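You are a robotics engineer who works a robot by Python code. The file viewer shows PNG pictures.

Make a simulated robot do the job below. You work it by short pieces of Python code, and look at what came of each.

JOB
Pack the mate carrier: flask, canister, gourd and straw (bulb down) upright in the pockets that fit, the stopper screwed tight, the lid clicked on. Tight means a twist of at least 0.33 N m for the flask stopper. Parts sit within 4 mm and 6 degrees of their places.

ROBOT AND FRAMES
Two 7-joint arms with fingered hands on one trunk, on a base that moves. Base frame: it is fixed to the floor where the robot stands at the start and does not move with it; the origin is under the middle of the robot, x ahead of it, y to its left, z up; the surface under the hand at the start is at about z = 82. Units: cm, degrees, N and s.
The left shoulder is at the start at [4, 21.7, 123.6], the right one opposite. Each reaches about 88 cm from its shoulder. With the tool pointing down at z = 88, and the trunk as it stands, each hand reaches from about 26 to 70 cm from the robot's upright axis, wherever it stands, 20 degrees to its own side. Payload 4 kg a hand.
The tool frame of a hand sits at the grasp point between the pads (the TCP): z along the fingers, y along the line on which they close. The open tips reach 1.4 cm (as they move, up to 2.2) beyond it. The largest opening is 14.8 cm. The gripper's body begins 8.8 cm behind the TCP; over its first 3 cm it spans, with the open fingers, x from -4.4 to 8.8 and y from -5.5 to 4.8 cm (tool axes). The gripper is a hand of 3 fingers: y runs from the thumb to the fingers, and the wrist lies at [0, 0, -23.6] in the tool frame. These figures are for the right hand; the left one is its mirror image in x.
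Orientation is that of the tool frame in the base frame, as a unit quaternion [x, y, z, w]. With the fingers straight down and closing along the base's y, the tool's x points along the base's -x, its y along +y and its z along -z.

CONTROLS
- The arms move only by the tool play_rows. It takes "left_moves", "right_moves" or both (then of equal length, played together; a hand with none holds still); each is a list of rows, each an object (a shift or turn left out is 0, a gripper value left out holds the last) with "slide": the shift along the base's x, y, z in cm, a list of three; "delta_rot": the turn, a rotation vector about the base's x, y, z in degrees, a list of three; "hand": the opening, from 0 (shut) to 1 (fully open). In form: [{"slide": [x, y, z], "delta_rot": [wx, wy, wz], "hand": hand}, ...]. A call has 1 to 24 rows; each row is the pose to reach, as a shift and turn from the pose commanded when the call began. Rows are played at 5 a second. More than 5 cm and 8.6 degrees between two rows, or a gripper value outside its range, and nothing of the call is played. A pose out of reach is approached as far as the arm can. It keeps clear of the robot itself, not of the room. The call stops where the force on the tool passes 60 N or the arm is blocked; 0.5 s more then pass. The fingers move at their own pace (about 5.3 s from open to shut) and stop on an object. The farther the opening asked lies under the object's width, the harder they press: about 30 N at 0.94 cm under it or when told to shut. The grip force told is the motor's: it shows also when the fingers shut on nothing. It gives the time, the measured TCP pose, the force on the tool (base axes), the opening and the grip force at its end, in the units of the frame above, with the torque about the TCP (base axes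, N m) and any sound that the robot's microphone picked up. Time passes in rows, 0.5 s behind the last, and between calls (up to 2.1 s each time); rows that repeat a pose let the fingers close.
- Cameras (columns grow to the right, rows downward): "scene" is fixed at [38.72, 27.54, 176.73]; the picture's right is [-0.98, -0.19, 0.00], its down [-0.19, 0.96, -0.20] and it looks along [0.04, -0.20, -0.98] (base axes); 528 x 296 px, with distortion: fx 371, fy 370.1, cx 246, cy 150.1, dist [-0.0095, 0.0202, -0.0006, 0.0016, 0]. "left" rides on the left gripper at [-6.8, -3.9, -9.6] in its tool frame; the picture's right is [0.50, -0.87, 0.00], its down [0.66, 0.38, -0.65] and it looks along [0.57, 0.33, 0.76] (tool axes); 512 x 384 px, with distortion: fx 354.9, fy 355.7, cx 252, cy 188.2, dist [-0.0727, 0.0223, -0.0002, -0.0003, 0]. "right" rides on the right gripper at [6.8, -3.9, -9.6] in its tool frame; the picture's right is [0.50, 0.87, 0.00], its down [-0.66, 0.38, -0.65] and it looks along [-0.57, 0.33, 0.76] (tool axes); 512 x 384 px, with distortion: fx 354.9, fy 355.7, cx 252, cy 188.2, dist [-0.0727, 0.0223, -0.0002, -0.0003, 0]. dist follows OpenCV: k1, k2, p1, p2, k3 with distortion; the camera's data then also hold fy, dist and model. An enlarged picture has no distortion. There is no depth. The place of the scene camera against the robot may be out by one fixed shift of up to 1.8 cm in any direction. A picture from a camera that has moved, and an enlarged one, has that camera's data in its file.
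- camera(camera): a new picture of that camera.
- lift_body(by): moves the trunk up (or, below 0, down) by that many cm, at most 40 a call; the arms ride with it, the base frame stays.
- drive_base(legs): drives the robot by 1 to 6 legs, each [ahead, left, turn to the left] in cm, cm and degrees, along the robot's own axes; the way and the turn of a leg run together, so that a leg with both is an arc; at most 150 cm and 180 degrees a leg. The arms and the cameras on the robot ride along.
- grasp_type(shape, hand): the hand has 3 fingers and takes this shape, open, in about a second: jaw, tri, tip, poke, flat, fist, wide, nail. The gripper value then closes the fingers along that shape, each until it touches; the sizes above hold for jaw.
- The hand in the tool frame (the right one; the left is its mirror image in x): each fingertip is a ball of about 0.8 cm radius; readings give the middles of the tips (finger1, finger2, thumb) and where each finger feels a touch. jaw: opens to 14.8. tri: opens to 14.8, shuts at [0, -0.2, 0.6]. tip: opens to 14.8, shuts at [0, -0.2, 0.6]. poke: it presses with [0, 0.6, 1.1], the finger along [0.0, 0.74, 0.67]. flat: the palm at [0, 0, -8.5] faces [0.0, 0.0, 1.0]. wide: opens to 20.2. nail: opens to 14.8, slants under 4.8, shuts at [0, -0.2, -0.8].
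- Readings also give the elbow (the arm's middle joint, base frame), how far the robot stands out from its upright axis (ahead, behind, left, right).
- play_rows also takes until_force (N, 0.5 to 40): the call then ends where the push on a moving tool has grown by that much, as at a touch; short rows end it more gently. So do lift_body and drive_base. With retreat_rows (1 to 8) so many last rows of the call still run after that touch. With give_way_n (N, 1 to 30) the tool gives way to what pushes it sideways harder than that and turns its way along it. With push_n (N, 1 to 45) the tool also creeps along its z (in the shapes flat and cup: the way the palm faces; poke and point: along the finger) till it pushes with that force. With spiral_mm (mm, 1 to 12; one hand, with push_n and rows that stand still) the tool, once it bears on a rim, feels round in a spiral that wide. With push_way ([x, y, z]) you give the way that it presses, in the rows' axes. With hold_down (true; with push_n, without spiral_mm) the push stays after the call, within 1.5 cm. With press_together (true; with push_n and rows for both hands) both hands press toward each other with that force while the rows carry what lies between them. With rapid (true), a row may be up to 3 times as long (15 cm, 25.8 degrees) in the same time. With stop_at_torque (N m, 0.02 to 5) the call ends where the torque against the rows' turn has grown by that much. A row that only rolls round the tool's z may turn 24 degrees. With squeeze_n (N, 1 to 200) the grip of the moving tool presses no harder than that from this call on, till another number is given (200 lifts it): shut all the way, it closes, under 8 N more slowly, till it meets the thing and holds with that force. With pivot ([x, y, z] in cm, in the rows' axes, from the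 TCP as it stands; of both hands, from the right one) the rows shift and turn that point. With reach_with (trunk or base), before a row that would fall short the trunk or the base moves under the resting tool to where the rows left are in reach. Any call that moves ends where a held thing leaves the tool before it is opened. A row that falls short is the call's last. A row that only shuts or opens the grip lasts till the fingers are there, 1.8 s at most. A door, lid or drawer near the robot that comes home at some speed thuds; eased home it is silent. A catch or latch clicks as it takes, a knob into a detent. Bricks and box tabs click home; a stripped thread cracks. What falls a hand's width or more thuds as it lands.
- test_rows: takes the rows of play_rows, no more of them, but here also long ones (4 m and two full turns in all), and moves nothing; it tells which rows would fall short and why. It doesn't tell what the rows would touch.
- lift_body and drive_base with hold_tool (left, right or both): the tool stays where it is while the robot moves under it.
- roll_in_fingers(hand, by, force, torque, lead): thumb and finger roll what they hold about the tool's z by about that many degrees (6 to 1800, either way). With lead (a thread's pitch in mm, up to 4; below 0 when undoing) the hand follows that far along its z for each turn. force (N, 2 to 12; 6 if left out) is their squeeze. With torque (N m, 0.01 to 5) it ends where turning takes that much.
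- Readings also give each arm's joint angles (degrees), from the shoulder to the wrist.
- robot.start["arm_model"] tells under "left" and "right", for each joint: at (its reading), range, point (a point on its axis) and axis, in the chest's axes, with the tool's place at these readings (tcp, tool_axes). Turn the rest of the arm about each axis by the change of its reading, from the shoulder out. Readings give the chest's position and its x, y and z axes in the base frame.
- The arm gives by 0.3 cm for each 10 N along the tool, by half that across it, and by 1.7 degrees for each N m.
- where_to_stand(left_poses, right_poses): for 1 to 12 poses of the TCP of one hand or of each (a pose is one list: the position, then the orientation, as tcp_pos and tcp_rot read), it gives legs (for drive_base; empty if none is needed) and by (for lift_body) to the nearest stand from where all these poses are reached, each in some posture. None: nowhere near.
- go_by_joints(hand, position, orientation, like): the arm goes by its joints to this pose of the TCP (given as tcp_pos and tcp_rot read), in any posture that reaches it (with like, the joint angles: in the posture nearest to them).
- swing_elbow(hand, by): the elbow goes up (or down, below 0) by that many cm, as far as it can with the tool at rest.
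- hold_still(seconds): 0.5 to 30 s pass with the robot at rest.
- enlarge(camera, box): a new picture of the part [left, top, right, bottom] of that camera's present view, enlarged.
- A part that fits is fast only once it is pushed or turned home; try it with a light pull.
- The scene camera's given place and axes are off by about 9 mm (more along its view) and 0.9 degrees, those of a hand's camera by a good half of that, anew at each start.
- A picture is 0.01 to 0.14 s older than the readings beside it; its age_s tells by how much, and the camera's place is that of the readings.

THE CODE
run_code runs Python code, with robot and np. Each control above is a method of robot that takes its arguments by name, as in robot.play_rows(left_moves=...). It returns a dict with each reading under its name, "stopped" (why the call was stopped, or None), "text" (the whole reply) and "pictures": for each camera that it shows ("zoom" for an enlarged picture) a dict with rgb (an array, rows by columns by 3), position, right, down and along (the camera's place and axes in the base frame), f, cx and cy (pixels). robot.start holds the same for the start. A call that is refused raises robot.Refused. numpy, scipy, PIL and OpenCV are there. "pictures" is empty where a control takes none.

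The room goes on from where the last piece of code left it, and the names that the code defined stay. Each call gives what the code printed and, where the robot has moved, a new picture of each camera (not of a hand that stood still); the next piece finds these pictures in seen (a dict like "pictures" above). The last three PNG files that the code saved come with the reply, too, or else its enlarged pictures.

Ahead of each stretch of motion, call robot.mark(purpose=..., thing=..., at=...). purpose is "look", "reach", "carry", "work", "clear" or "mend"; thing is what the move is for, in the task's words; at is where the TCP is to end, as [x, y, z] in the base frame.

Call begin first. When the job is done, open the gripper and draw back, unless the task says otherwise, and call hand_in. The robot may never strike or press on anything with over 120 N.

Request:
begin()

```text
The code runs in /workdir/runs/start0.
t: 0.0
left_tcp_pos: [51.55, 34.55, 108.54]
left_tcp_rot: [0.0, 1.0, -0.001, 0.0]
left_ft_force: [0.8, 0.3, 0.7]
left_wrist_torque: [-0.04, -0.03, -0.04]
left_opening: 14.8
left_grip_force: 0.1
left_shape: jaw
left_fingertips: [[-7.12, 4.13, 0.66], [7.16, 4.15, 0.59], [0.01, -8.22, 0.55]]
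left_joint angles: [112.1, 52.4, -107.9, 91.7, -111.8, 108.7, -87.8]
left_elbow: [27.17, 48.94, 131.9]
right_tcp_pos: [44.98, -5.27, 113.53]
right_tcp_rot: [0.001, 1.0, 0.0, 0.0]
right_ft_force: [0.9, -0.2, 0.1]
right_wrist_torque: [0.03, 0.01, -0.01]
right_opening: 14.77
right_grip_force: 0.0
right_shape: jaw
right_fingertips: [[7.12, 4.14, 0.61], [-7.11, 4.03, 0.62], [-0.08, -8.16, 0.6]]
right_joint angles: [104.1, 21.4, -83.4, 102.1, -116.7, 121.9, 130.7]
right_elbow: [37.95, -32.26, 132.47]
trunk travel left (down, up): [-40.7, 9.9]
robot x, y, heading: [0.0, 0.63, -0.1]
stands out: [61.1, 27.6, 56.5, 38.1]
chest position: [0.58, 0.2, 123.54]
chest axes: [[1.0, 0.0, -0.0047], [0.0, 1.0, -0.0012], [0.0047, 0.0012, 1.0]]
at 0 s; pictures: scene, right, left
```

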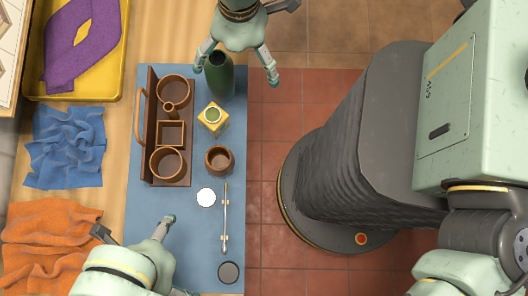

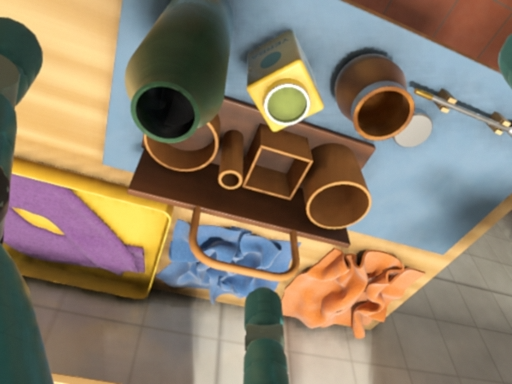

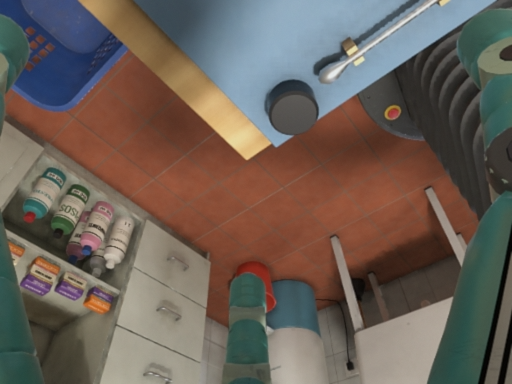

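```python
import numpy as np, cv2
from PIL import Image
print(robot.start.keys())
for k,v in robot.start['pictures'].items():
    print(k,{a:(b if a!='rgb' else b.shape) for a,b in v.items()})
print(robot.start['arm_model'])
z1=robot.enlarge(camera='scene',box=[130,40,260,170])
z2=robot.enlarge(camera='scene',box=[130,120,260,210])
z3=robot.enlarge(camera='scene',box=[170,175,270,295])
for z in (z1,z2,z3):
    print(z['text'])
    print({a:(b if a!='rgb' else b.shape) for a,b in z['pictures']['zoom'].items()})
```

```text
dict_keys(['stopped', 'text', 't', 'left_tcp_pos', 'left_tcp_rot', 'left_ft_force', 'left_wrist_torque', 'left_opening', 'left_grip_force', 'left_shape', 'left_fingertips', 'left_joint angles', 'left_elbow', 'right_tcp_pos', 'right_tcp_rot', 'right_ft_force', 'right_wrist_torque', 'right_opening', 'right_grip_force', 'right_shape', 'right_fingertips', 'right_joint angles', 'right_elbow', 'trunk travel left (down, up)', 'robot x, y, heading', 'stands out', 'chest position', 'chest axes', 'pictures', 'arm_model'])
scene {'position': array([ 38.72,  27.54, 176.73]), 'right': array([-0.9815, -0.1915,  0.    ]), 'down': array([-0.1875,  0.9613, -0.202 ]), 'along': array([ 0.0387, -0.1983, -0.9794]), 'f': 371.0, 'cx': 246.0, 'cy': 150.1, 'fy': 370.1, 'dist': array([-0.0095,  0.0202, -0.0006,  0.0016,  0.    ]), 'model': 'radial', 'age_s': 0.112, 'rgb': (296, 528, 3)}
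right {'position': array([ 38.16,  -9.11, 123.24]), 'right': array([-0.4982,  0.867 ,  0.0021]), 'down': array([0.6574, 0.3762, 0.6529]), 'along': array([ 0.5653,  0.3266, -0.7575]), 'f': 354.9, 'cx': 252.0, 'cy': 188.2, 'fy': 355.7, 'dist': array([-0.0727,  0.0223, -0.0002, -0.0003,  0.    ]), 'model': 'radial', 'age_s': 0.129, 'rgb': (384, 512, 3)}
left {'position': array([ 58.52,  30.79, 118.22]), 'right': array([-5.00e-01, -8.66e-01,  4.00e-04]), 'down': array([-0.6549,  0.3785,  0.654 ]), 'along': array([-0.5666,  0.3268, -0.7565]), 'f': 354.9, 'cx': 252.0, 'cy': 188.2, 'fy': 355.7, 'dist': array([-0.0727,  0.0223, -0.0002, -0.0003,  0.    ]), 'model': 'radial', 'age_s': 0.115, 'rgb': (384, 512, 3)}
{'left': {'at': [112.13, 52.44, -107.86, 91.7, -111.76, 108.71, -87.77], 'range': [[-66.0, 170.0], [-23.0, 147.0], [-147.0, 147.0], [2.0, 144.0], [-164.0, 164.0], [-164.0, 164.0], [-172.0, 172.0]], 'point': [[3.42, 14.5, 0.12], [3.42, 21.51, 0.12], [9.6, 30.19, 2.68], [26.45, 48.71, 8.65], [35.31, 45.67, 9.32], [50.37, 34.28, 9.25], [50.42, 34.28, 3.75]], 'axis': [[0.0, -1.0, -0.0012], [-0.381, -0.0011, 0.9246], [-0.5636, -0.7924, -0.2332], [0.1378, 0.1881, -0.9724], [-0.7974, 0.6034, 0.0037], [0.0294, 0.8646, 0.5016], [-0.0085, -0.0013, 1.0]], 'slides': [False, False, False, False, False, False, False], 'tcp': [50.57, 34.31, -14.32], 'tool_axes': [[-1.0, -0.0002, -0.0085], [-0.0002, 1.0, 0.0013], [0.0085, 0.0013, -1.0]]}, 'right': {'at': [104.1, 21.44, -83.36, 102.12, -116.68, 121.91, 130.73], 'range': [[-66.0, 170.0], [-23.0, 147.0], [-147.0, 147.0], [2.0, 144.0], [-164.0, 164.0], [-164.0, 164.0], [-172.0, 172.0]], 'point': [[3.42, -14.79, 0.08], [3.42, -21.8, 0.07], [13.3, -25.81, 2.6], [37.32, -32.38, 9.11], [41.3, -24.16, 11.25], [43.69, -5.64, 14.08], [43.73, -5.62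, 8.58]], 'axis': [[0.0, -1.0, -0.0012], [0.2482, 0.0011, -0.9687], [0.9017, -0.3658, 0.2306], [-0.2874, -0.1087, 0.9516], [0.1265, 0.9805, 0.1502], [-0.5596, 0.6592, -0.5023], [0.0075, 0.0032, -1.0]], 'slides': [False, False, False, False, False, False, False], 'tcp': [43.87, -5.56, -9.48], 'tool_axes': [[-1.0, 0.0026, -0.0075], [0.0026, 1.0, 0.0032], [0.0075, 0.0032, -1.0]]}}
2.27 times; it has an f, cx and cy of its own
{'position': array([ 38.72,  27.54, 176.73]), 'right': array([-0.9815, -0.1915,  0.    ]), 'down': array([-0.1875,  0.9613, -0.202 ]), 'along': array([ 0.0387, -0.1983, -0.9794]), 'f': 841.6, 'cx': 380.0, 'cy': 250.6, 'age_s': 0.112, 'rgb': (296, 528, 3)}
3.28 times; it has an f, cx and cy of its own
{'position': array([ 38.72,  27.54, 176.73]), 'right': array([-0.9815, -0.1915,  0.    ]), 'down': array([-0.1875,  0.9613, -0.202 ]), 'along': array([ 0.0387, -0.1983, -0.9794]), 'f': 1215.7, 'cx': 431.6, 'cy': 98.7, 'age_s': 0.112, 'rgb': (296, 528, 3)}
2.46 times; it has an f, cx and cy of its own
{'position': array([ 38.72,  27.54, 176.73]), 'right': array([-0.9815, -0.1915,  0.    ]), 'down': array([-0.1875,  0.9613, -0.202 ]), 'along': array([ 0.0387, -0.1983, -0.9794]), 'f': 910.9, 'cx': 328.1, 'cy': -61.4, 'age_s': 0.112, 'rgb': (296, 528, 3)}
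at 0 s; pictures: 002_zoom.png, 003_zoom.png, 004_zoom.png
```

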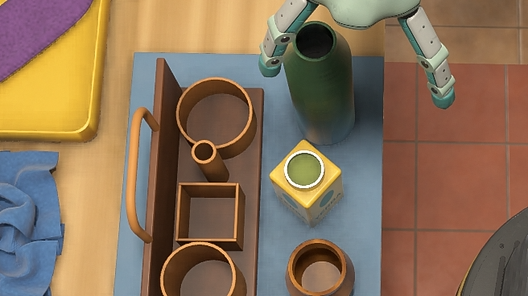

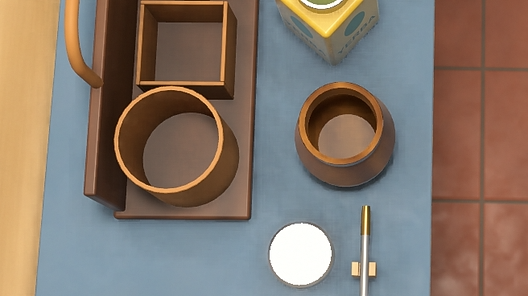

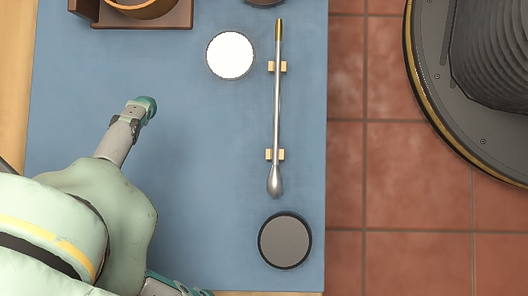

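```python
import os
from scipy.spatial.transform import Rotation as Rot
def ray(p,u,v):
    fx=p['f']; fy=p.get('fy',fx)
    if 'dist' in p and p['dist'] is not None:
        K=np.array([[fx,0,p['cx']],[0,fy,p['cy']],[0,0,1]])
        x,y=cv2.undistortPoints(np.array([[[u,v]]],float),K,np.array(p['dist'],float))[0,0]
    else:
        x=(u-p['cx'])/fx; y=(v-p['cy'])/fy
    d=np.array(p['right'])*x+np.array(p['down'])*y+np.array(p['along'])
    return np.array(p['position'],float),d/np.linalg.norm(d)
def atz(p,u,v,z):
    o,d=ray(p,u,v); return o+d*(z-o[2])/d[2]
def proj(p,X):
    X=np.atleast_2d(np.array(X,float))-np.array(p['position'])
    x=X@np.array(p['right']); y=X@np.array(p['down']); z=X@np.array(p['along'])
    x=x/z;y=y/z
    if 'dist' in p and p['dist'] is not None:
        k1,k2,p1,p2,k3=p['dist']; r2=x*x+y*y
        s=1+k1*r2+k2*r2*r2+k3*r2**3
        x,y=x*s+2*p1*x*y+p2*(r2+2*x*x), y*s+p1*(r2+2*y*y)+2*p2*x*y
    return np.stack([p['f']*x+p['cx'],p.get('fy',p['f'])*y+p['cy']],1)
def tri(*obs):
    A=np.zeros((3,3));b=np.zeros(3)
    for p,u,v in obs:
        o,d=ray(p,u,v); M=np.eye(3)-np.outer(d,d); A+=M; b+=M@o
    X=np.linalg.solve(A,b)
    res=[np.linalg.norm(np.cross(X-ray(p,u,v)[0],ray(p,u,v)[1])) for p,u,v in obs]
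    return X,res
def zoom(cam,box):
    return robot.enlarge(camera=cam,box=list(box))['pictures']['zoom']
def save(img,name,s=1):
    if isinstance(img,dict): img=img['rgb']
    img=np.ascontiguousarray(img).astype(np.uint8)
    if s!=1: img=cv2.resize(img,None,fx=s,fy=s,interpolation=cv2.INTER_CUBIC)
    Image.fromarray(img).save(name)
S0=robot.start['pictures']['scene'];R0=robot.start['pictures']['right'];L0=robot.start['pictures']['left']
Ra=zoom('right',[110,0,350,180]); Rb=zoom('right',[200,110,390,252]); Rc=zoom('right',[320,30,512,174])
save(Ra,'a.png',2);save(Rb,'b.png',2);save(Rc,'c.png',2)
```

```text
at 0 s; pictures: a.png, b.png, c.png
```

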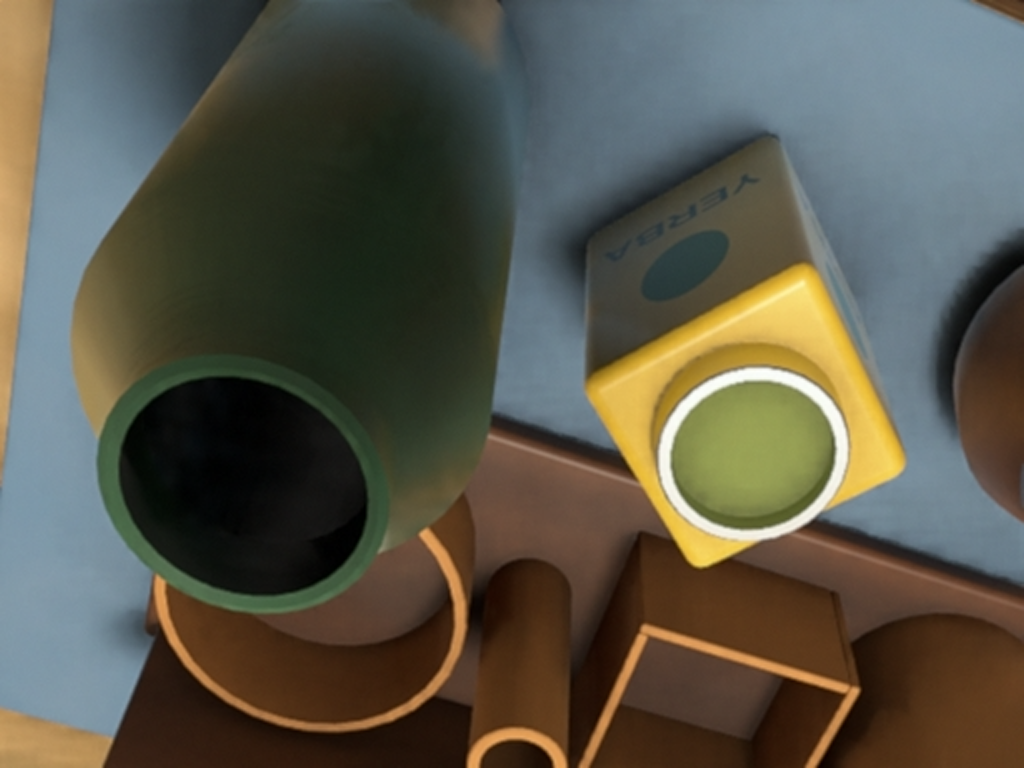

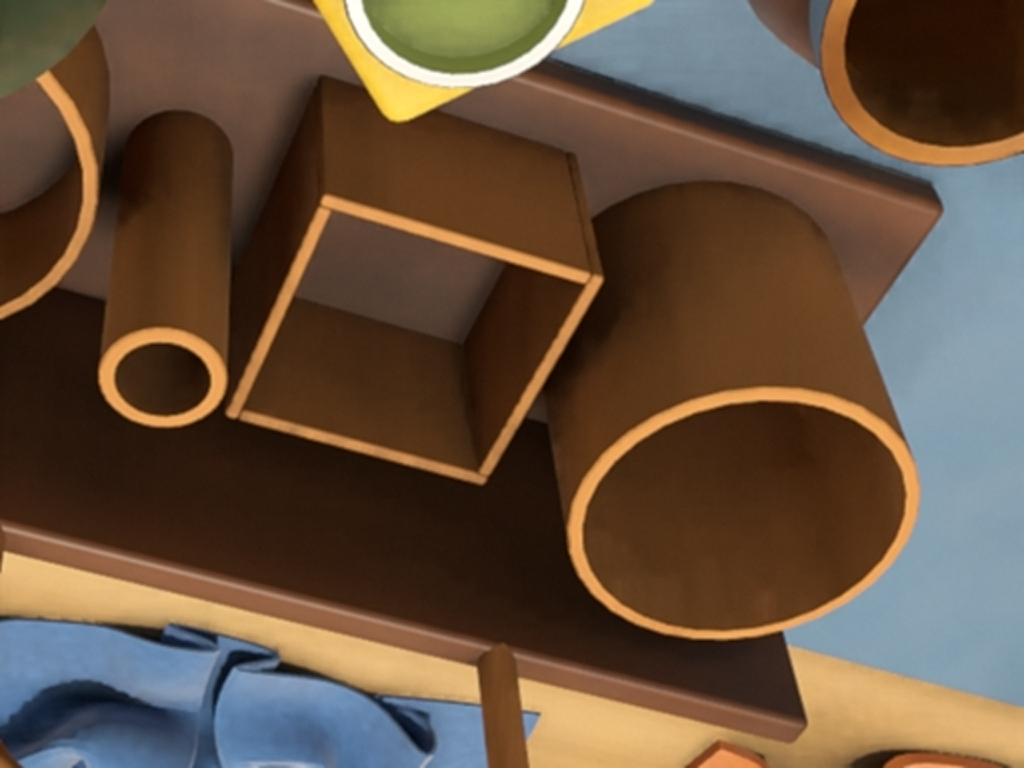

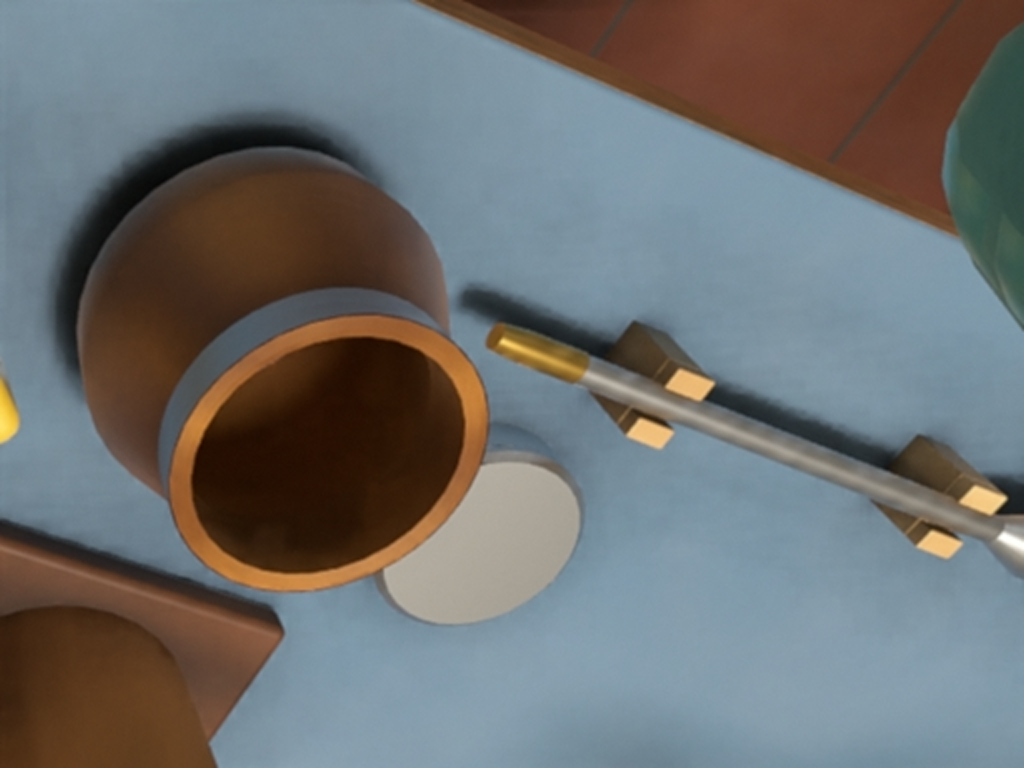

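```python
La=zoom('left',[240,55,360,145]); Lb=zoom('left',[290,0,460,127])
Sa=zoom('scene',[170,170,258,220])
save(La,'a.png',2);save(Lb,'b.png',2);save(Sa,'c.png',2)
```

```text
at 0 s; pictures: a.png, b.png, c.png
```

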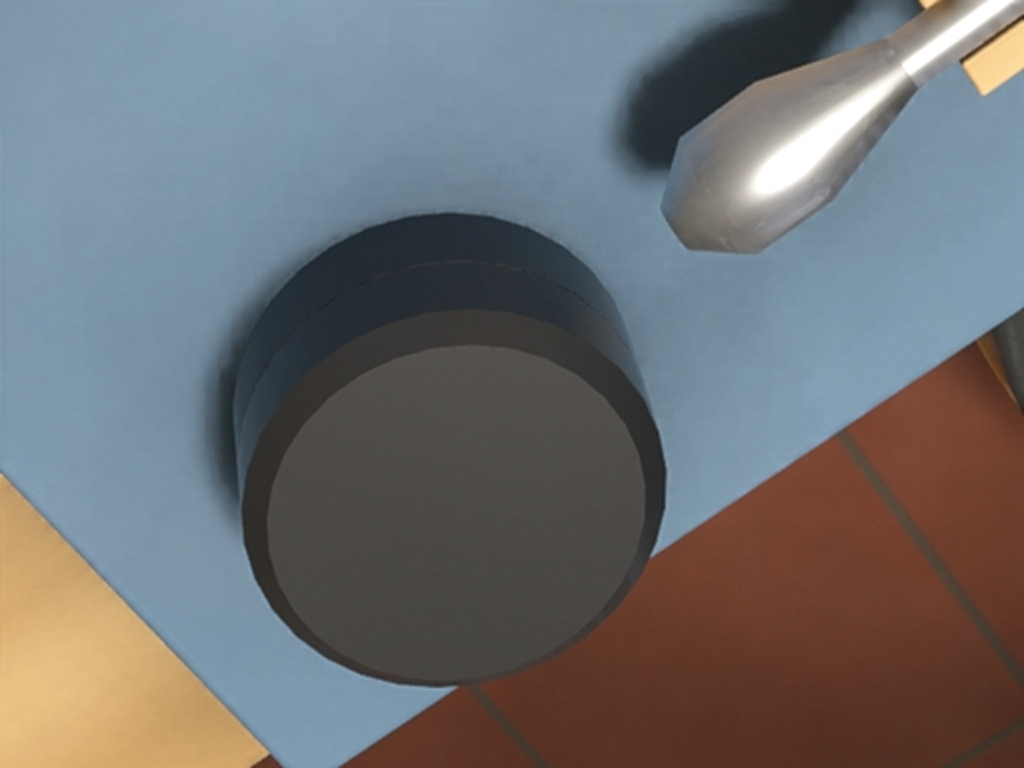

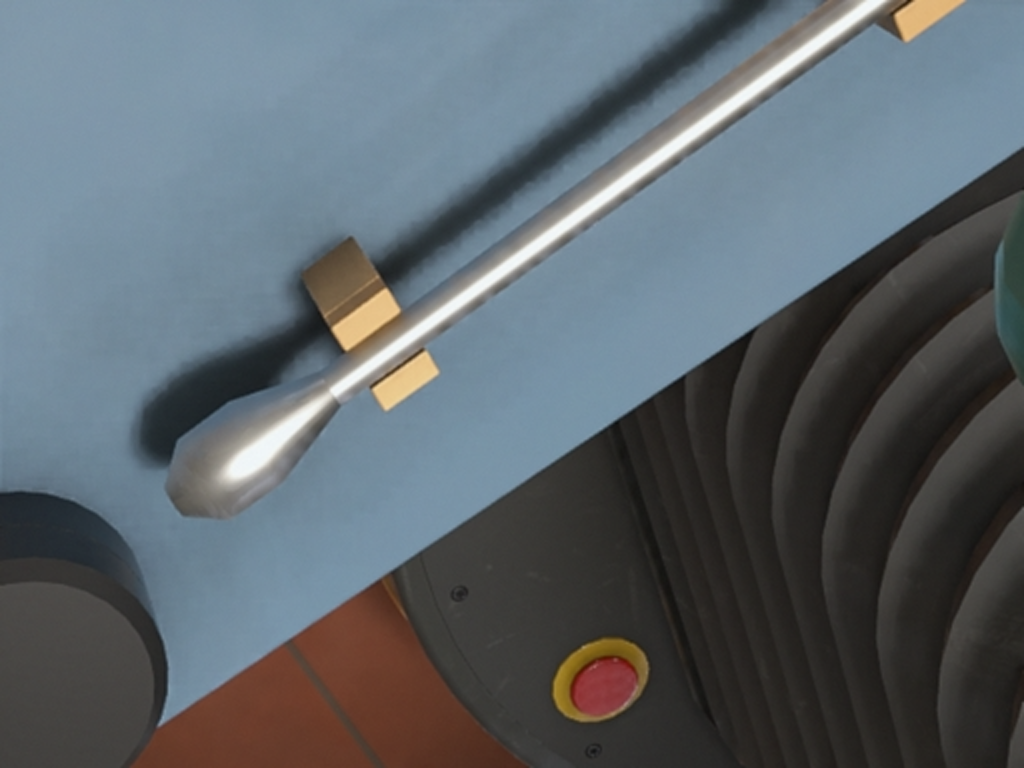

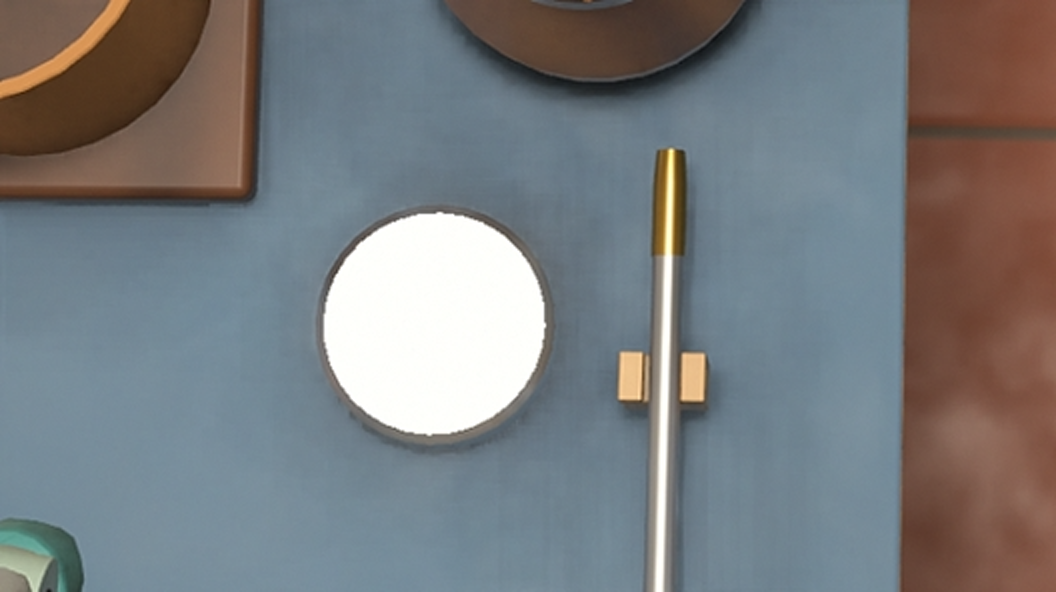

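```python
# mosaic of the scene camera at 6x
def mosaic(cam,x0,y0,x1,y1,tw,th):
    tiles=[]
    for y in np.arange(y0,y1,th-2):
        for x in np.arange(x0,x1,tw-2):
            W,H=(528,296) if cam=='scene' else (512,384)
            xx=min(x,W-tw); yy=min(y,H-th)
            tiles.append(zoom(cam,[int(xx),int(yy),int(xx+tw),int(yy+th)]))
    f=tiles[0]['f']
    xs=[];ys=[]
    for t in tiles:
        h,w=t['rgb'].shape[:2]
        xs+= [(0-t['cx'])/t['f']*f,(w-t['cx'])/t['f']*f]; ys+=[(0-t['cy'])/t['f']*f,(h-t['cy'])/t['f']*f]
    cx=-min(xs);cy=-min(ys);W=int(max(xs)-min(xs));H=int(max(ys)-min(ys))
    out=np.zeros((H,W,3),np.uint8)
    for t in tiles:
        s=f/t['f']
        M=np.array([[s,0,cx-s*t['cx']],[0,s,cy-s*t['cy']]])
        im=cv2.warpAffine(t['rgb'].astype(np.uint8),M,(W,H),flags=cv2.INTER_CUBIC,borderMode=cv2.BORDER_REPLICATE)
        m=cv2.warpAffine(np.full(t['rgb'].shape[:2],255,np.uint8),M,(W,H))>250
        out[m]=im[m]
    p={k:tiles[0][k] for k in('position','right','down','along')}
    p.update(f=f,cx=cx,cy=cy,rgb=out)
    return p
SM=mosaic('scene',120,40,250,296,88,49)
print(SM['rgb'].shape,SM['f'],SM['cx'],SM['cy'])
save(SM['rgb'][:920,:900],'a.png'); save(SM['rgb'][780:,:900],'b.png')
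```

```text
(1539, 1043, 3) 2218.0 756.2501128260673 661.5
at 0 s; pictures: a.png, b.png
```

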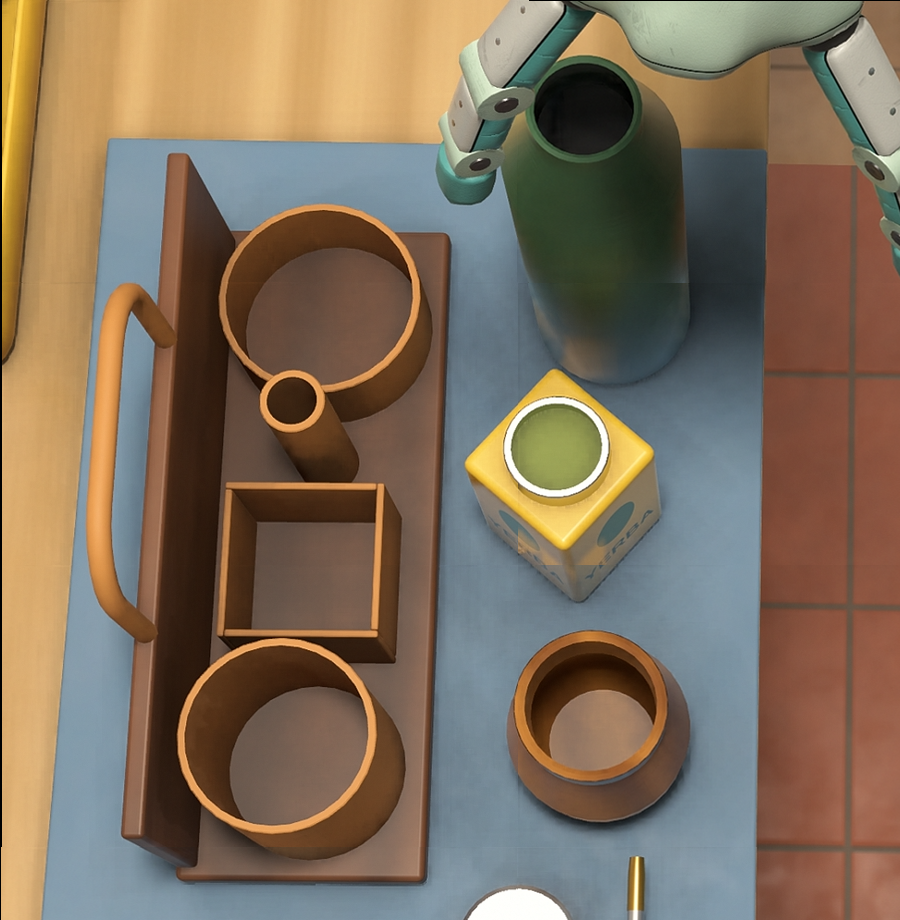

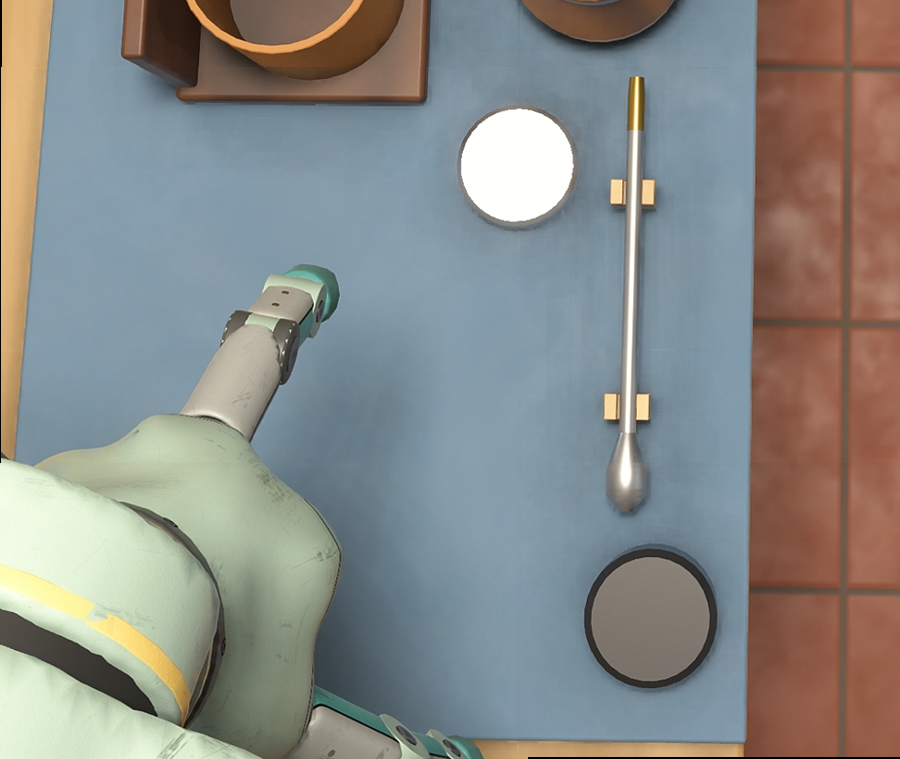

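```python
np.set_printoptions(precision=2,suppress=True,linewidth=160)
RM0=mosaic('right',0,0,512,300,172,129)
LM0=mosaic('left',100,0,512,200,172,129)
print(RM0['rgb'].shape,LM0['rgb'].shape)
for n,a,b in [('sq1',(SM,384,484),(Rb,323/2,196/2)),('sq2',(SM,379,637),(Rb,603/2,277/2)),('sq3',(SM,219,637),(Rb,484/2,485/2)),('sq4',(SM,226,483),(Rb,226/2,416/2)),
 ('c1',(SM,555,368),(Ra,585/2,385/2)),('c2',(SM,655,453),(Ra,808/2,263/2)),('c3',(SM,566,548),(Ra,907/2,468/2)),('c4',(SM,465,463),(Ra,700/2,570/2)),
 ('crim',(SM,556,446),(Ra,753/2,454/2)),('flask',(SM,584,108),(Ra,243/2,483/2)),('tube',(SM,292,401),(Rb,163/2,377/2)),('pocketL',(SM,277,736),(Rb,743/2,514/2)),
 ('gourd',(SM,591,705),(Rc,328/2,452/2)),('lid',(SM,518,944),(Rc,481/2,542/2)),('strawtip',(SM,637,856),(Rc,495/2,337/2)),('basecorner',(SM,425,880),(Rc,283/2,630/2)),
 ('backL',(SM,131,835),(Rb,803/2,732/2)),('stopper',(SM,650,1399),(La,457/2,513/2)),('bulbneck',(SM,628,1212),(Lb,333/2,388/2)),('matcorner',(SM,745,1521),(L0,276,147))]:
    print(n,*tri(a,b))
save(RM0,'a.png');save(LM0,'b.png')
```

```text
(1122, 1501, 3) (768, 1231, 3)
sq1 [59.44  4.51 85.63] [np.float64(0.07284391921101668), np.float64(0.07284391921103603)]
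sq2 [57.84 11.27 86.36] [np.float64(0.08962877205905882), np.float64(0.08962877205905032)]
sq3 [64.51 12.49 86.65] [np.float64(0.1316275399328668), np.float64(0.13162753993285273)]
sq4 [66.09  5.74 86.08] [np.float64(0.26259106405453003), np.float64(0.2625910640545177)]
c1 [52.92 -1.28 87.49] [np.float64(0.0991226582390891), np.float64(0.09912265823908999)]
c2 [47.69  1.75 87.82] [np.float64(0.40613051245349624), np.float64(0.4061305124534929)]
c3 [50.42  6.7  88.89] [np.float64(0.31926123203456086), np.float64(0.31926123203456486)]
c4 [55.54  3.83 88.65] [np.float64(0.07895301186309933), np.float64(0.07895301186308344)]
crim [51.68  2.75 89.67] [np.float64(0.25046911972550684), np.float64(0.25046911972551367)]
flask [52.48 -8.08 99.14] [np.float64(0.3346137958341391), np.float64(0.3346137958341343)]
tube [63.26  2.59 89.4 ] [np.float64(0.261715863641847), np.float64(0.26171586364184957)]
pocketL [60.16 16.6  89.79] [np.float64(0.11608658208079238), np.float64(0.11608658208080865)]
gourd [47.85 12.87 88.72] [np.float64(0.5603359666034895), np.float64(0.5603359666034923)]
lid [49.49 22.44 82.28] [np.float64(0.5374179682441651), np.float64(0.5374179682441582)]
strawtip [45.14 17.86 82.97] [np.float64(0.6374205912654356), np.float64(0.6374205912654474)]
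basecorner [54.34 20.47 81.37] [np.float64(0.30482085565025663), np.float64(0.3048208556502683)]
backL [64.41 21.66 91.43] [np.float64(0.0877927994882006), np.float64(0.08779279948820702)]
stopper [40.66 37.49 85.72] [np.float64(1.3956610561699838), np.float64(1.3956610561699858)]
bulbneck [43.25 30.71 86.35] [np.float64(1.3561001316569499), np.float64(1.3561001316569585)]
matcorner [35.91 41.86 82.2 ] [np.float64(1.3408780544940602), np.float64(1.3408780544940602)]
at 0 s; pictures: a.png, b.png
```

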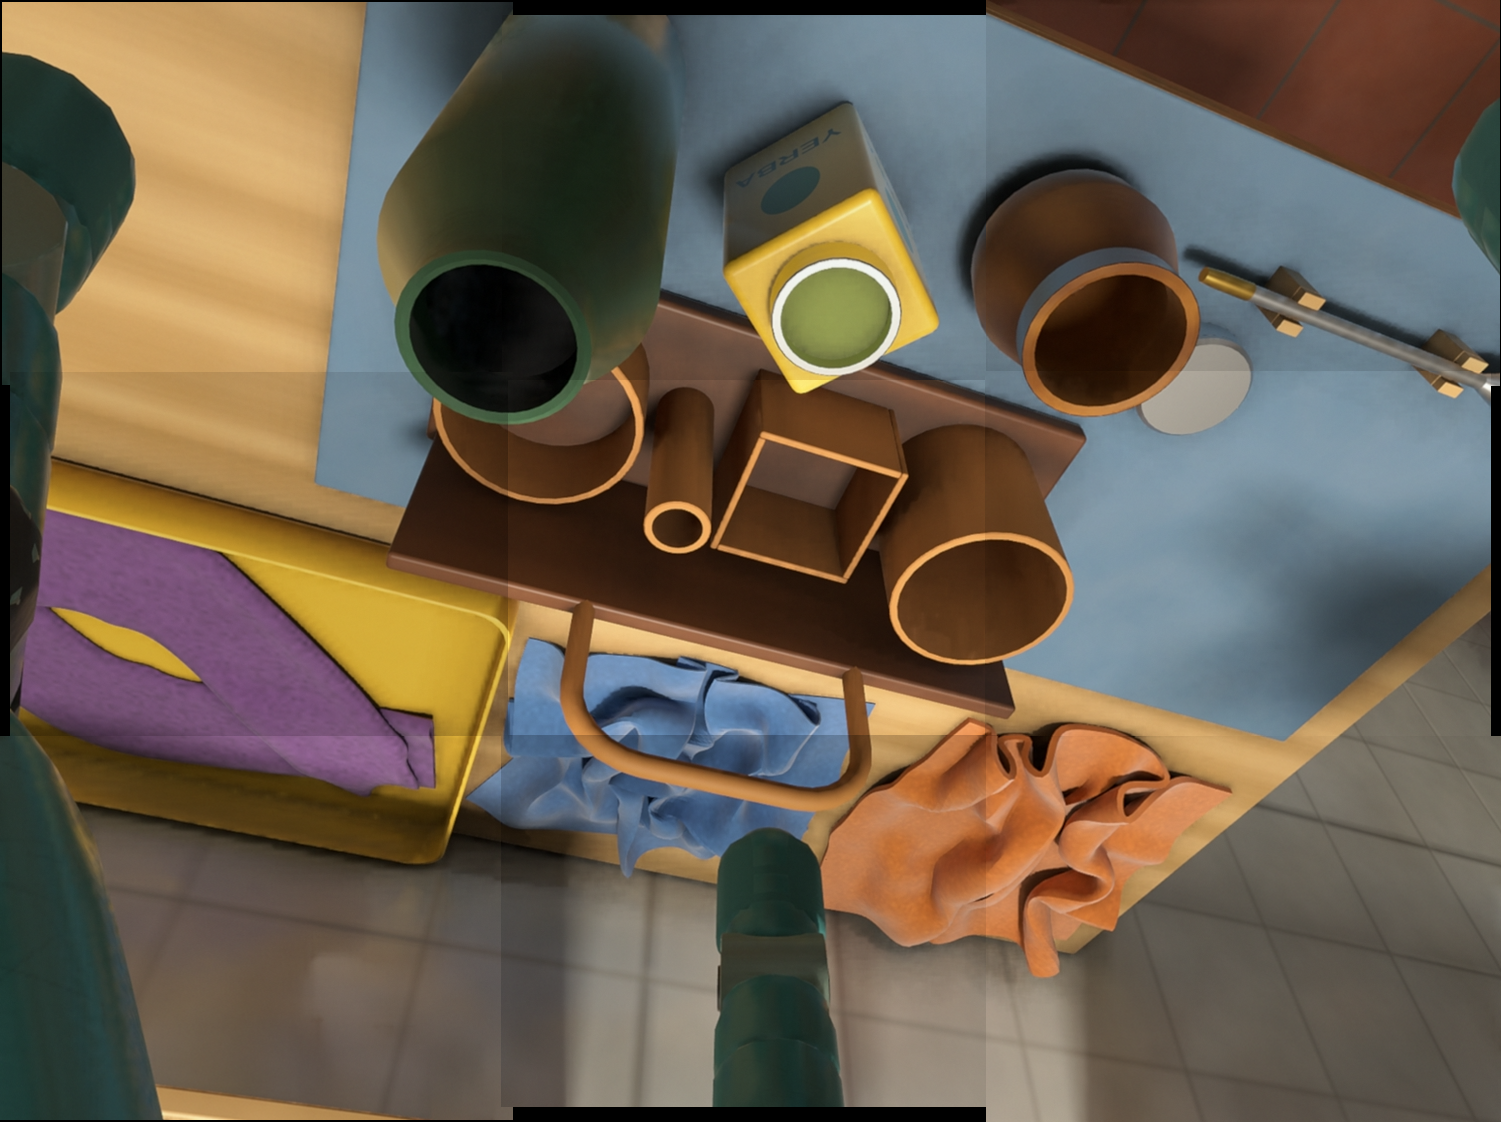

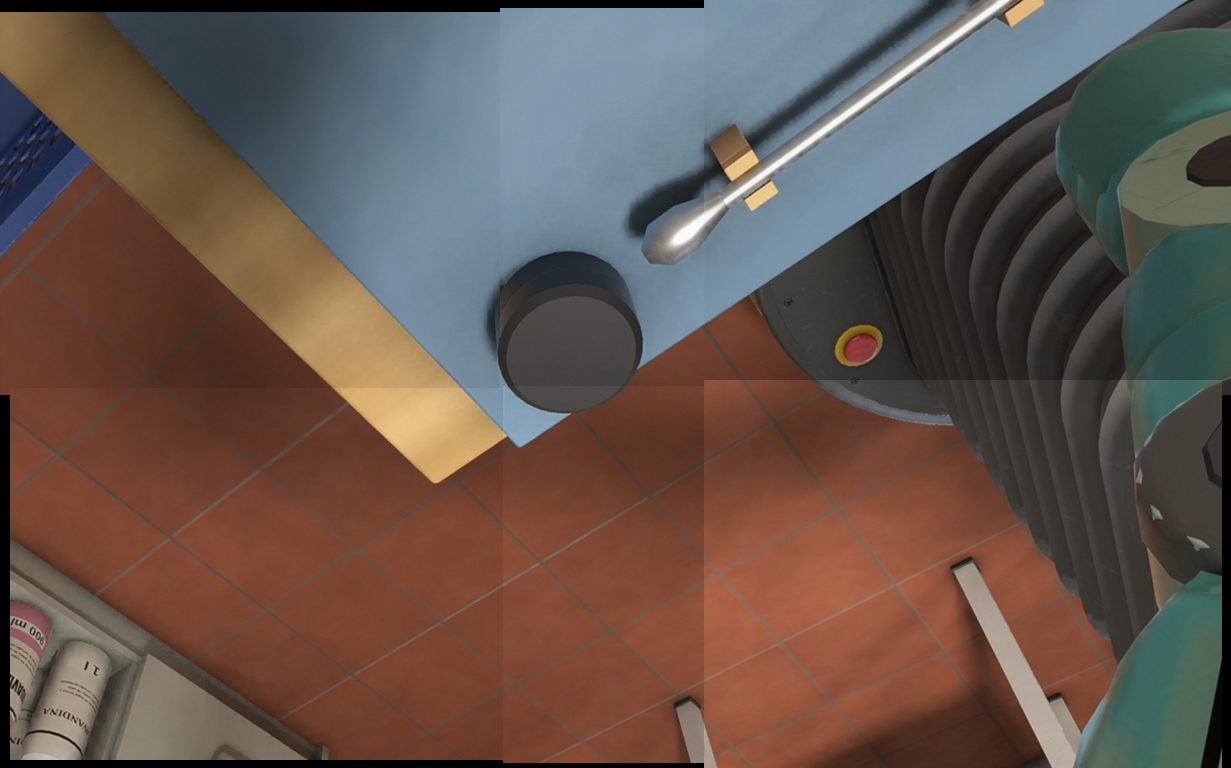

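```python
from scipy.optimize import least_squares
from scipy.ndimage import map_coordinates, gaussian_filter
V={}; P={}; PR={}; OBS={}
def par(n,v,s=None):
    P[n]=float(v)
    PR[n]=(float(v),s if s else 30.)
for c,st,sr in (('scene',1.3,0.7),('right',0.35,0.35),('left',0.35,0.35)):
    for a in 'xyz': par(c+'_t'+a,0,st); par(c+'_r'+a,0,sr)
def addview(n,cam,pic):
    V[n]=dict(cam=cam,pic=pic)
    if cam!='scene':
        for a in 'xyz': par(n+'_t'+a,0,0.04); par(n+'_r'+a,0,0.08)
def cam(n,Q=None,pic=None):
    Q=Q or P; v=V[n]; p=pic or v['pic']; c=v['cam']
    t=np.array([Q[c+'_t'+a]+Q.get(n+'_t'+a,0) for a in 'xyz']); r=np.array([Q[c+'_r'+a]+Q.get(n+'_r'+a,0) for a in 'xyz'])
    M=np.stack([p['right'],p['down'],p['along']],1)
    M2=M@cv2.Rodrigues(np.radians(r))[0]
    q=dict(p); q.update(position=p['position']+M@t,right=M2[:,0],down=M2[:,1],along=M2[:,2]); return q
def rays(p,uv):
    uv=np.atleast_2d(uv)
    d=np.outer((uv[:,0]-p['cx'])/p['f'],p['right'])+np.outer((uv[:,1]-p['cy'])/p['f'],p['down'])+p['along']
    return p['position'],d/np.linalg.norm(d,axis=1)[:,None]
def onz(p,uv,z):
    o,d=rays(p,uv); return o+d*((z-o[2])/d[:,2])[:,None]
def conv(src,dst,u,v): return ((u-src['cx'])/src['f']*dst['f']+dst['cx'],(v-src['cy'])/src['f']*dst['f']+dst['cy'])
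def val(Q,e): return Q[e] if isinstance(e,str) else (e(Q) if callable(e) else e)
def o_pt(key,view,fn,uv,s=1.5):
    if not callable(fn):
        nm=fn; fn=lambda Q,nm=nm: np.array([val(Q,k) for k in nm])
    OBS[(view,key)]=lambda Q,C: (proj(C[view],fn(Q))[0]-np.array(uv))/s
def o_circ(key,view,nm,uv,s=0.03):
    uv=np.array(uv); w=min(1,np.sqrt(10/len(uv)))
    def f(Q,C):
        x,y,z,r=[val(Q,k) for k in nm]; X=onz(C[view],uv,z); return (np.hypot(X[:,0]-x,X[:,1]-y)-r)/s*w
    OBS[(view,key)]=f
def solve(verbose=True,free=None):
    names=list(P) if free is None else free; x0=np.array([P[n] for n in names])
    def res(x,parts=False):
        Q=dict(P); Q.update(zip(names,x)); C={n:cam(n,Q) for n in V}
        r={k:np.atleast_1d(f(Q,C)) for k,f in OBS.items()}
        if parts: return r
        return np.concatenate(list(r.values())+[[(Q[n]-PR[n][0])/PR[n][1] for n in names]])
    s=least_squares(res,x0,loss='soft_l1',f_scale=2,x_scale='jac',max_nfev=60)
    P.update(zip(names,map(float,s.x)))
    global SD
    SD=dict(zip(names,np.sqrt(np.diag(np.linalg.pinv(s.jac.T@s.jac)))))
    if verbose:
        print('cost',round(s.cost,1),'worst',sorted([(round(float(np.linalg.norm(v)),1),k) for k,v in res(s.x,True).items()],reverse=True)[:8])
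def show(*pre):
    for p_ in pre: print('  '.join(f"{n}={P[n]:.2f}±{SD.get(n,0):.2f}" for n in P if n.startswith(p_)))
def ring(x,y,z,r,a0=0,a1=360,n=72):
    a=np.radians(np.linspace(a0,a1,n,endpoint=(a1-a0<360))); return np.stack([x+r*np.cos(a),y+r*np.sin(a),np.full(n,z)],1)
def snap(img,pts,nrm,w=5,pol=0,sig=1.0):
    g=gaussian_filter(img.astype(float),(sig,sig,0)); ts=np.arange(-w,w+.01,.25); out=[];st=[]
    for p,n in zip(pts,nrm):
        q=p+np.outer(ts,n)
        if q.min()<2 or q[:,0].max()>img.shape[1]-3 or q[:,1].max()>img.shape[0]-3: continue
        pr=np.stack([map_coordinates(g[...,c],[q[:,1],q[:,0]],order=1) for c in range(3)],1)
        d=np.gradient(gaussian_filter(pr,(2,0)),axis=0)
        s=np.linalg.norm(d,axis=1) if pol==0 else pol*d.sum(1)
        i=int(np.argmax(s))
        if 0<i<len(ts)-1: out.append(q[i]); st.append(s[i])
    return np.array(out),np.array(st)
def ellpts(e,n=72):
    (cx,cy),(A,B),th=e; a=np.linspace(0,2*np.pi,n,endpoint=False); t=np.radians(th); R=np.array([[np.cos(t),-np.sin(t)],[np.sin(t),np.cos(t)]])
    p=np.stack([A/2*np.cos(a),B/2*np.sin(a)],1)@R.T+[cx,cy]; nn=np.stack([np.cos(a)/A,np.sin(a)/B],1)@R.T
    return p,nn/np.linalg.norm(nn,axis=1)[:,None]
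def elld(e,p):
    (cx,cy),(A,B),th=e; t=np.radians(th); R=np.array([[np.cos(t),-np.sin(t)],[np.sin(t),np.cos(t)]]); q=(p-[cx,cy])@R
    k=np.hypot(q[:,0]/(A/2),q[:,1]/(B/2)); return (k-1)/k*np.linalg.norm(q,axis=1)
def robust_ell(p,tol=0.9):
    rng=np.random.default_rng(0); best=None
    for i in range(300):
        e=cv2.fitEllipse(p[rng.choice(len(p),6,replace=False)].astype(np.float32))
        if min(e[1])<3: continue
        m=np.abs(elld(e,p))<tol
        if best is None or m.sum()>best.sum(): best=m
    e=cv2.fitEllipse(p[best].astype(np.float32)); m=np.abs(elld(e,p))<tol
    return p[m],e
def circ_from_clicks(view,clicks,z,w=4,pol=0,tol=0.9):
    p=cam(view); X=onz(p,np.array(clicks,float),z)[:,:2]
    s=np.linalg.lstsq(np.c_[2*X,np.ones(len(X))],(X**2).sum(1),rcond=None)[0]; r=np.sqrt(s[2]+s[0]**2+s[1]**2)
    return circ_snap(view,(s[0],s[1],z,r),w,pol,tol=tol)
def circ_snap(view,c,w=4,pol=0,a0=0,a1=360,tol=0.9):
    p=cam(view); a=proj(p,ring(*c,a0,a1)); t=np.gradient(a,axis=0); n=np.stack([t[:,1],-t[:,0]],1); n/=np.linalg.norm(n,axis=1)[:,None]
    ce=proj(p,c[:3])[0]; n*=np.sign(((a-ce)*n).sum(1))[:,None]
    q,s=snap(p['rgb'],a,n,w,pol); q,e=robust_ell(q,tol); return q
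addview('S0','scene',SM);addview('R0','right',RM0);addview('L0','left',LM0)
E={}
cl={('S0','pF_o'):([(178,738),(377,735),(280,638),(275,834)],92,-1),('S0','pF_i'):([(186,738),(369,735),(280,646),(275,826)],92,1),
('S0','pG_o'):([(220,300),(420,298),(322,204),(330,393)],88,-1),('S0','pG_i'):([(227,300),(412,298),(322,211),(335,385)],88,1),
('S0','pT_o'):([(260,401),(324,401),(292,370),(292,432)],92,-1),('S0','pT_i'):([(268,401),(316,401),(292,377),(292,424)],92,1),
('S0','can_o'):([(503,446),(609,446),(556,396),(556,497)],92,-1),('S0','can_i'):([(510,446),(602,446),(556,403),(556,490)],92,1),
('S0','fl_o'):([(526,108),(642,108),(584,55),(584,163)],102,0),('S0','fl_i'):([(534,108),(635,108),(584,63),(584,155)],102,1),
('S0','go_o'):([(514,705),(667,705),(591,631),(591,780)],90,0),('S0','go_i'):([(526,705),(656,705),(591,642),(591,769)],90,1),
('S0','lid_t'):([(461,944),(575,944),(518,888),(518,1001)],83,-1),('S0','st_t'):([(591,1399),(711,1399),(651,1337),(651,1461)],85,-1),
('R0','pF_o'):([(889,612),(1074,587),(990,533),(968,664)],92,-1),('R0','pF_i'):([(896,612),(1067,587),(990,540),(968,659)],92,1),
('R0','pG_o'):([(433,410),(552,503),(645,420),(620,363)],88,-1),('R0','pG_i'):([(440,410),(552,497),(637,420),(612,366)],88,1),
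('R0','pT_o'):([(643,526),(712,526),(677,500),(677,553)],92,-1),('R0','pT_i'):([(651,526),(703,526),(677,508),(677,547)],92,1),
('R0','can_o'):([(771,317),(901,314),(836,257),(836,376)],92,-1),('R0','can_i'):([(780,317),(892,314),(836,265),(836,368)],92,1),
('R0','fl_o'):([(395,325),(592,350),(485,250),(503,424)],102,0),('R0','fl_i'):([(409,325),(577,350),(485,265),(503,412)],102,1),
('R0','go_o'):([(1023,362),(1199,315),(1128,262),(1095,415)],90,0),('R0','go_i'):([(1036,360),(1186,317),(1128,275),(1095,405)],90,1),
('R0','lid_t'):([(1141,403),(1251,372),(1210,344),(1180,434)],83,0),('L0','st_t'):([(506,355),(636,347),(574,296),(567,411)],85,0)}
for k,(c,z,pol) in cl.items():
    E[k]=circ_from_clicks(k[0],c,z,3,pol); print(k,len(E[k]),end='; ')
def drawE(view,name,crop=None,s=1):
    im=V[view]['pic']['rgb'].copy()
    for k,q in E.items():
        if k[0]==view:
            for u,v in q: cv2.circle(im,(int(round(u)),int(round(v))),1,(255,0,255),-1)
    if crop: im=im[crop[1]:crop[3],crop[0]:crop[2]]
    save(im,name,s)
drawE('S0','a.png',(100,0,800,1050));drawE('R0','b.png',(350,200,1300,700))
```

```text
('S0', 'pF_o') 72; ('S0', 'pF_i') 72; ('S0', 'pG_o') 69; ('S0', 'pG_i') 67; ('S0', 'pT_o') 70; ('S0', 'pT_i') 72; ('S0', 'can_o') 72; ('S0', 'can_i') 72; ('S0', 'fl_o') 62; ('S0', 'fl_i') 72; ('S0', 'go_o') 67; ('S0', 'go_i') 53; ('S0', 'lid_t') 72; ('S0', 'st_t') 72; ('R0', 'pF_o') 72; ('R0', 'pF_i') 72; ('R0', 'pG_o') 55; ('R0', 'pG_i') 53; ('R0', 'pT_o') 72; ('R0', 'pT_i') 72; ('R0', 'can_o') 71; ('R0', 'can_i') 72; ('R0', 'fl_o') 72; ('R0', 'fl_i') 72; ('R0', 'go_o') 65; ('R0', 'go_i') 72; ('R0', 'lid_t') 60; ('L0', 'st_t') 61;
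at 0 s; pictures: a.png, b.png
```

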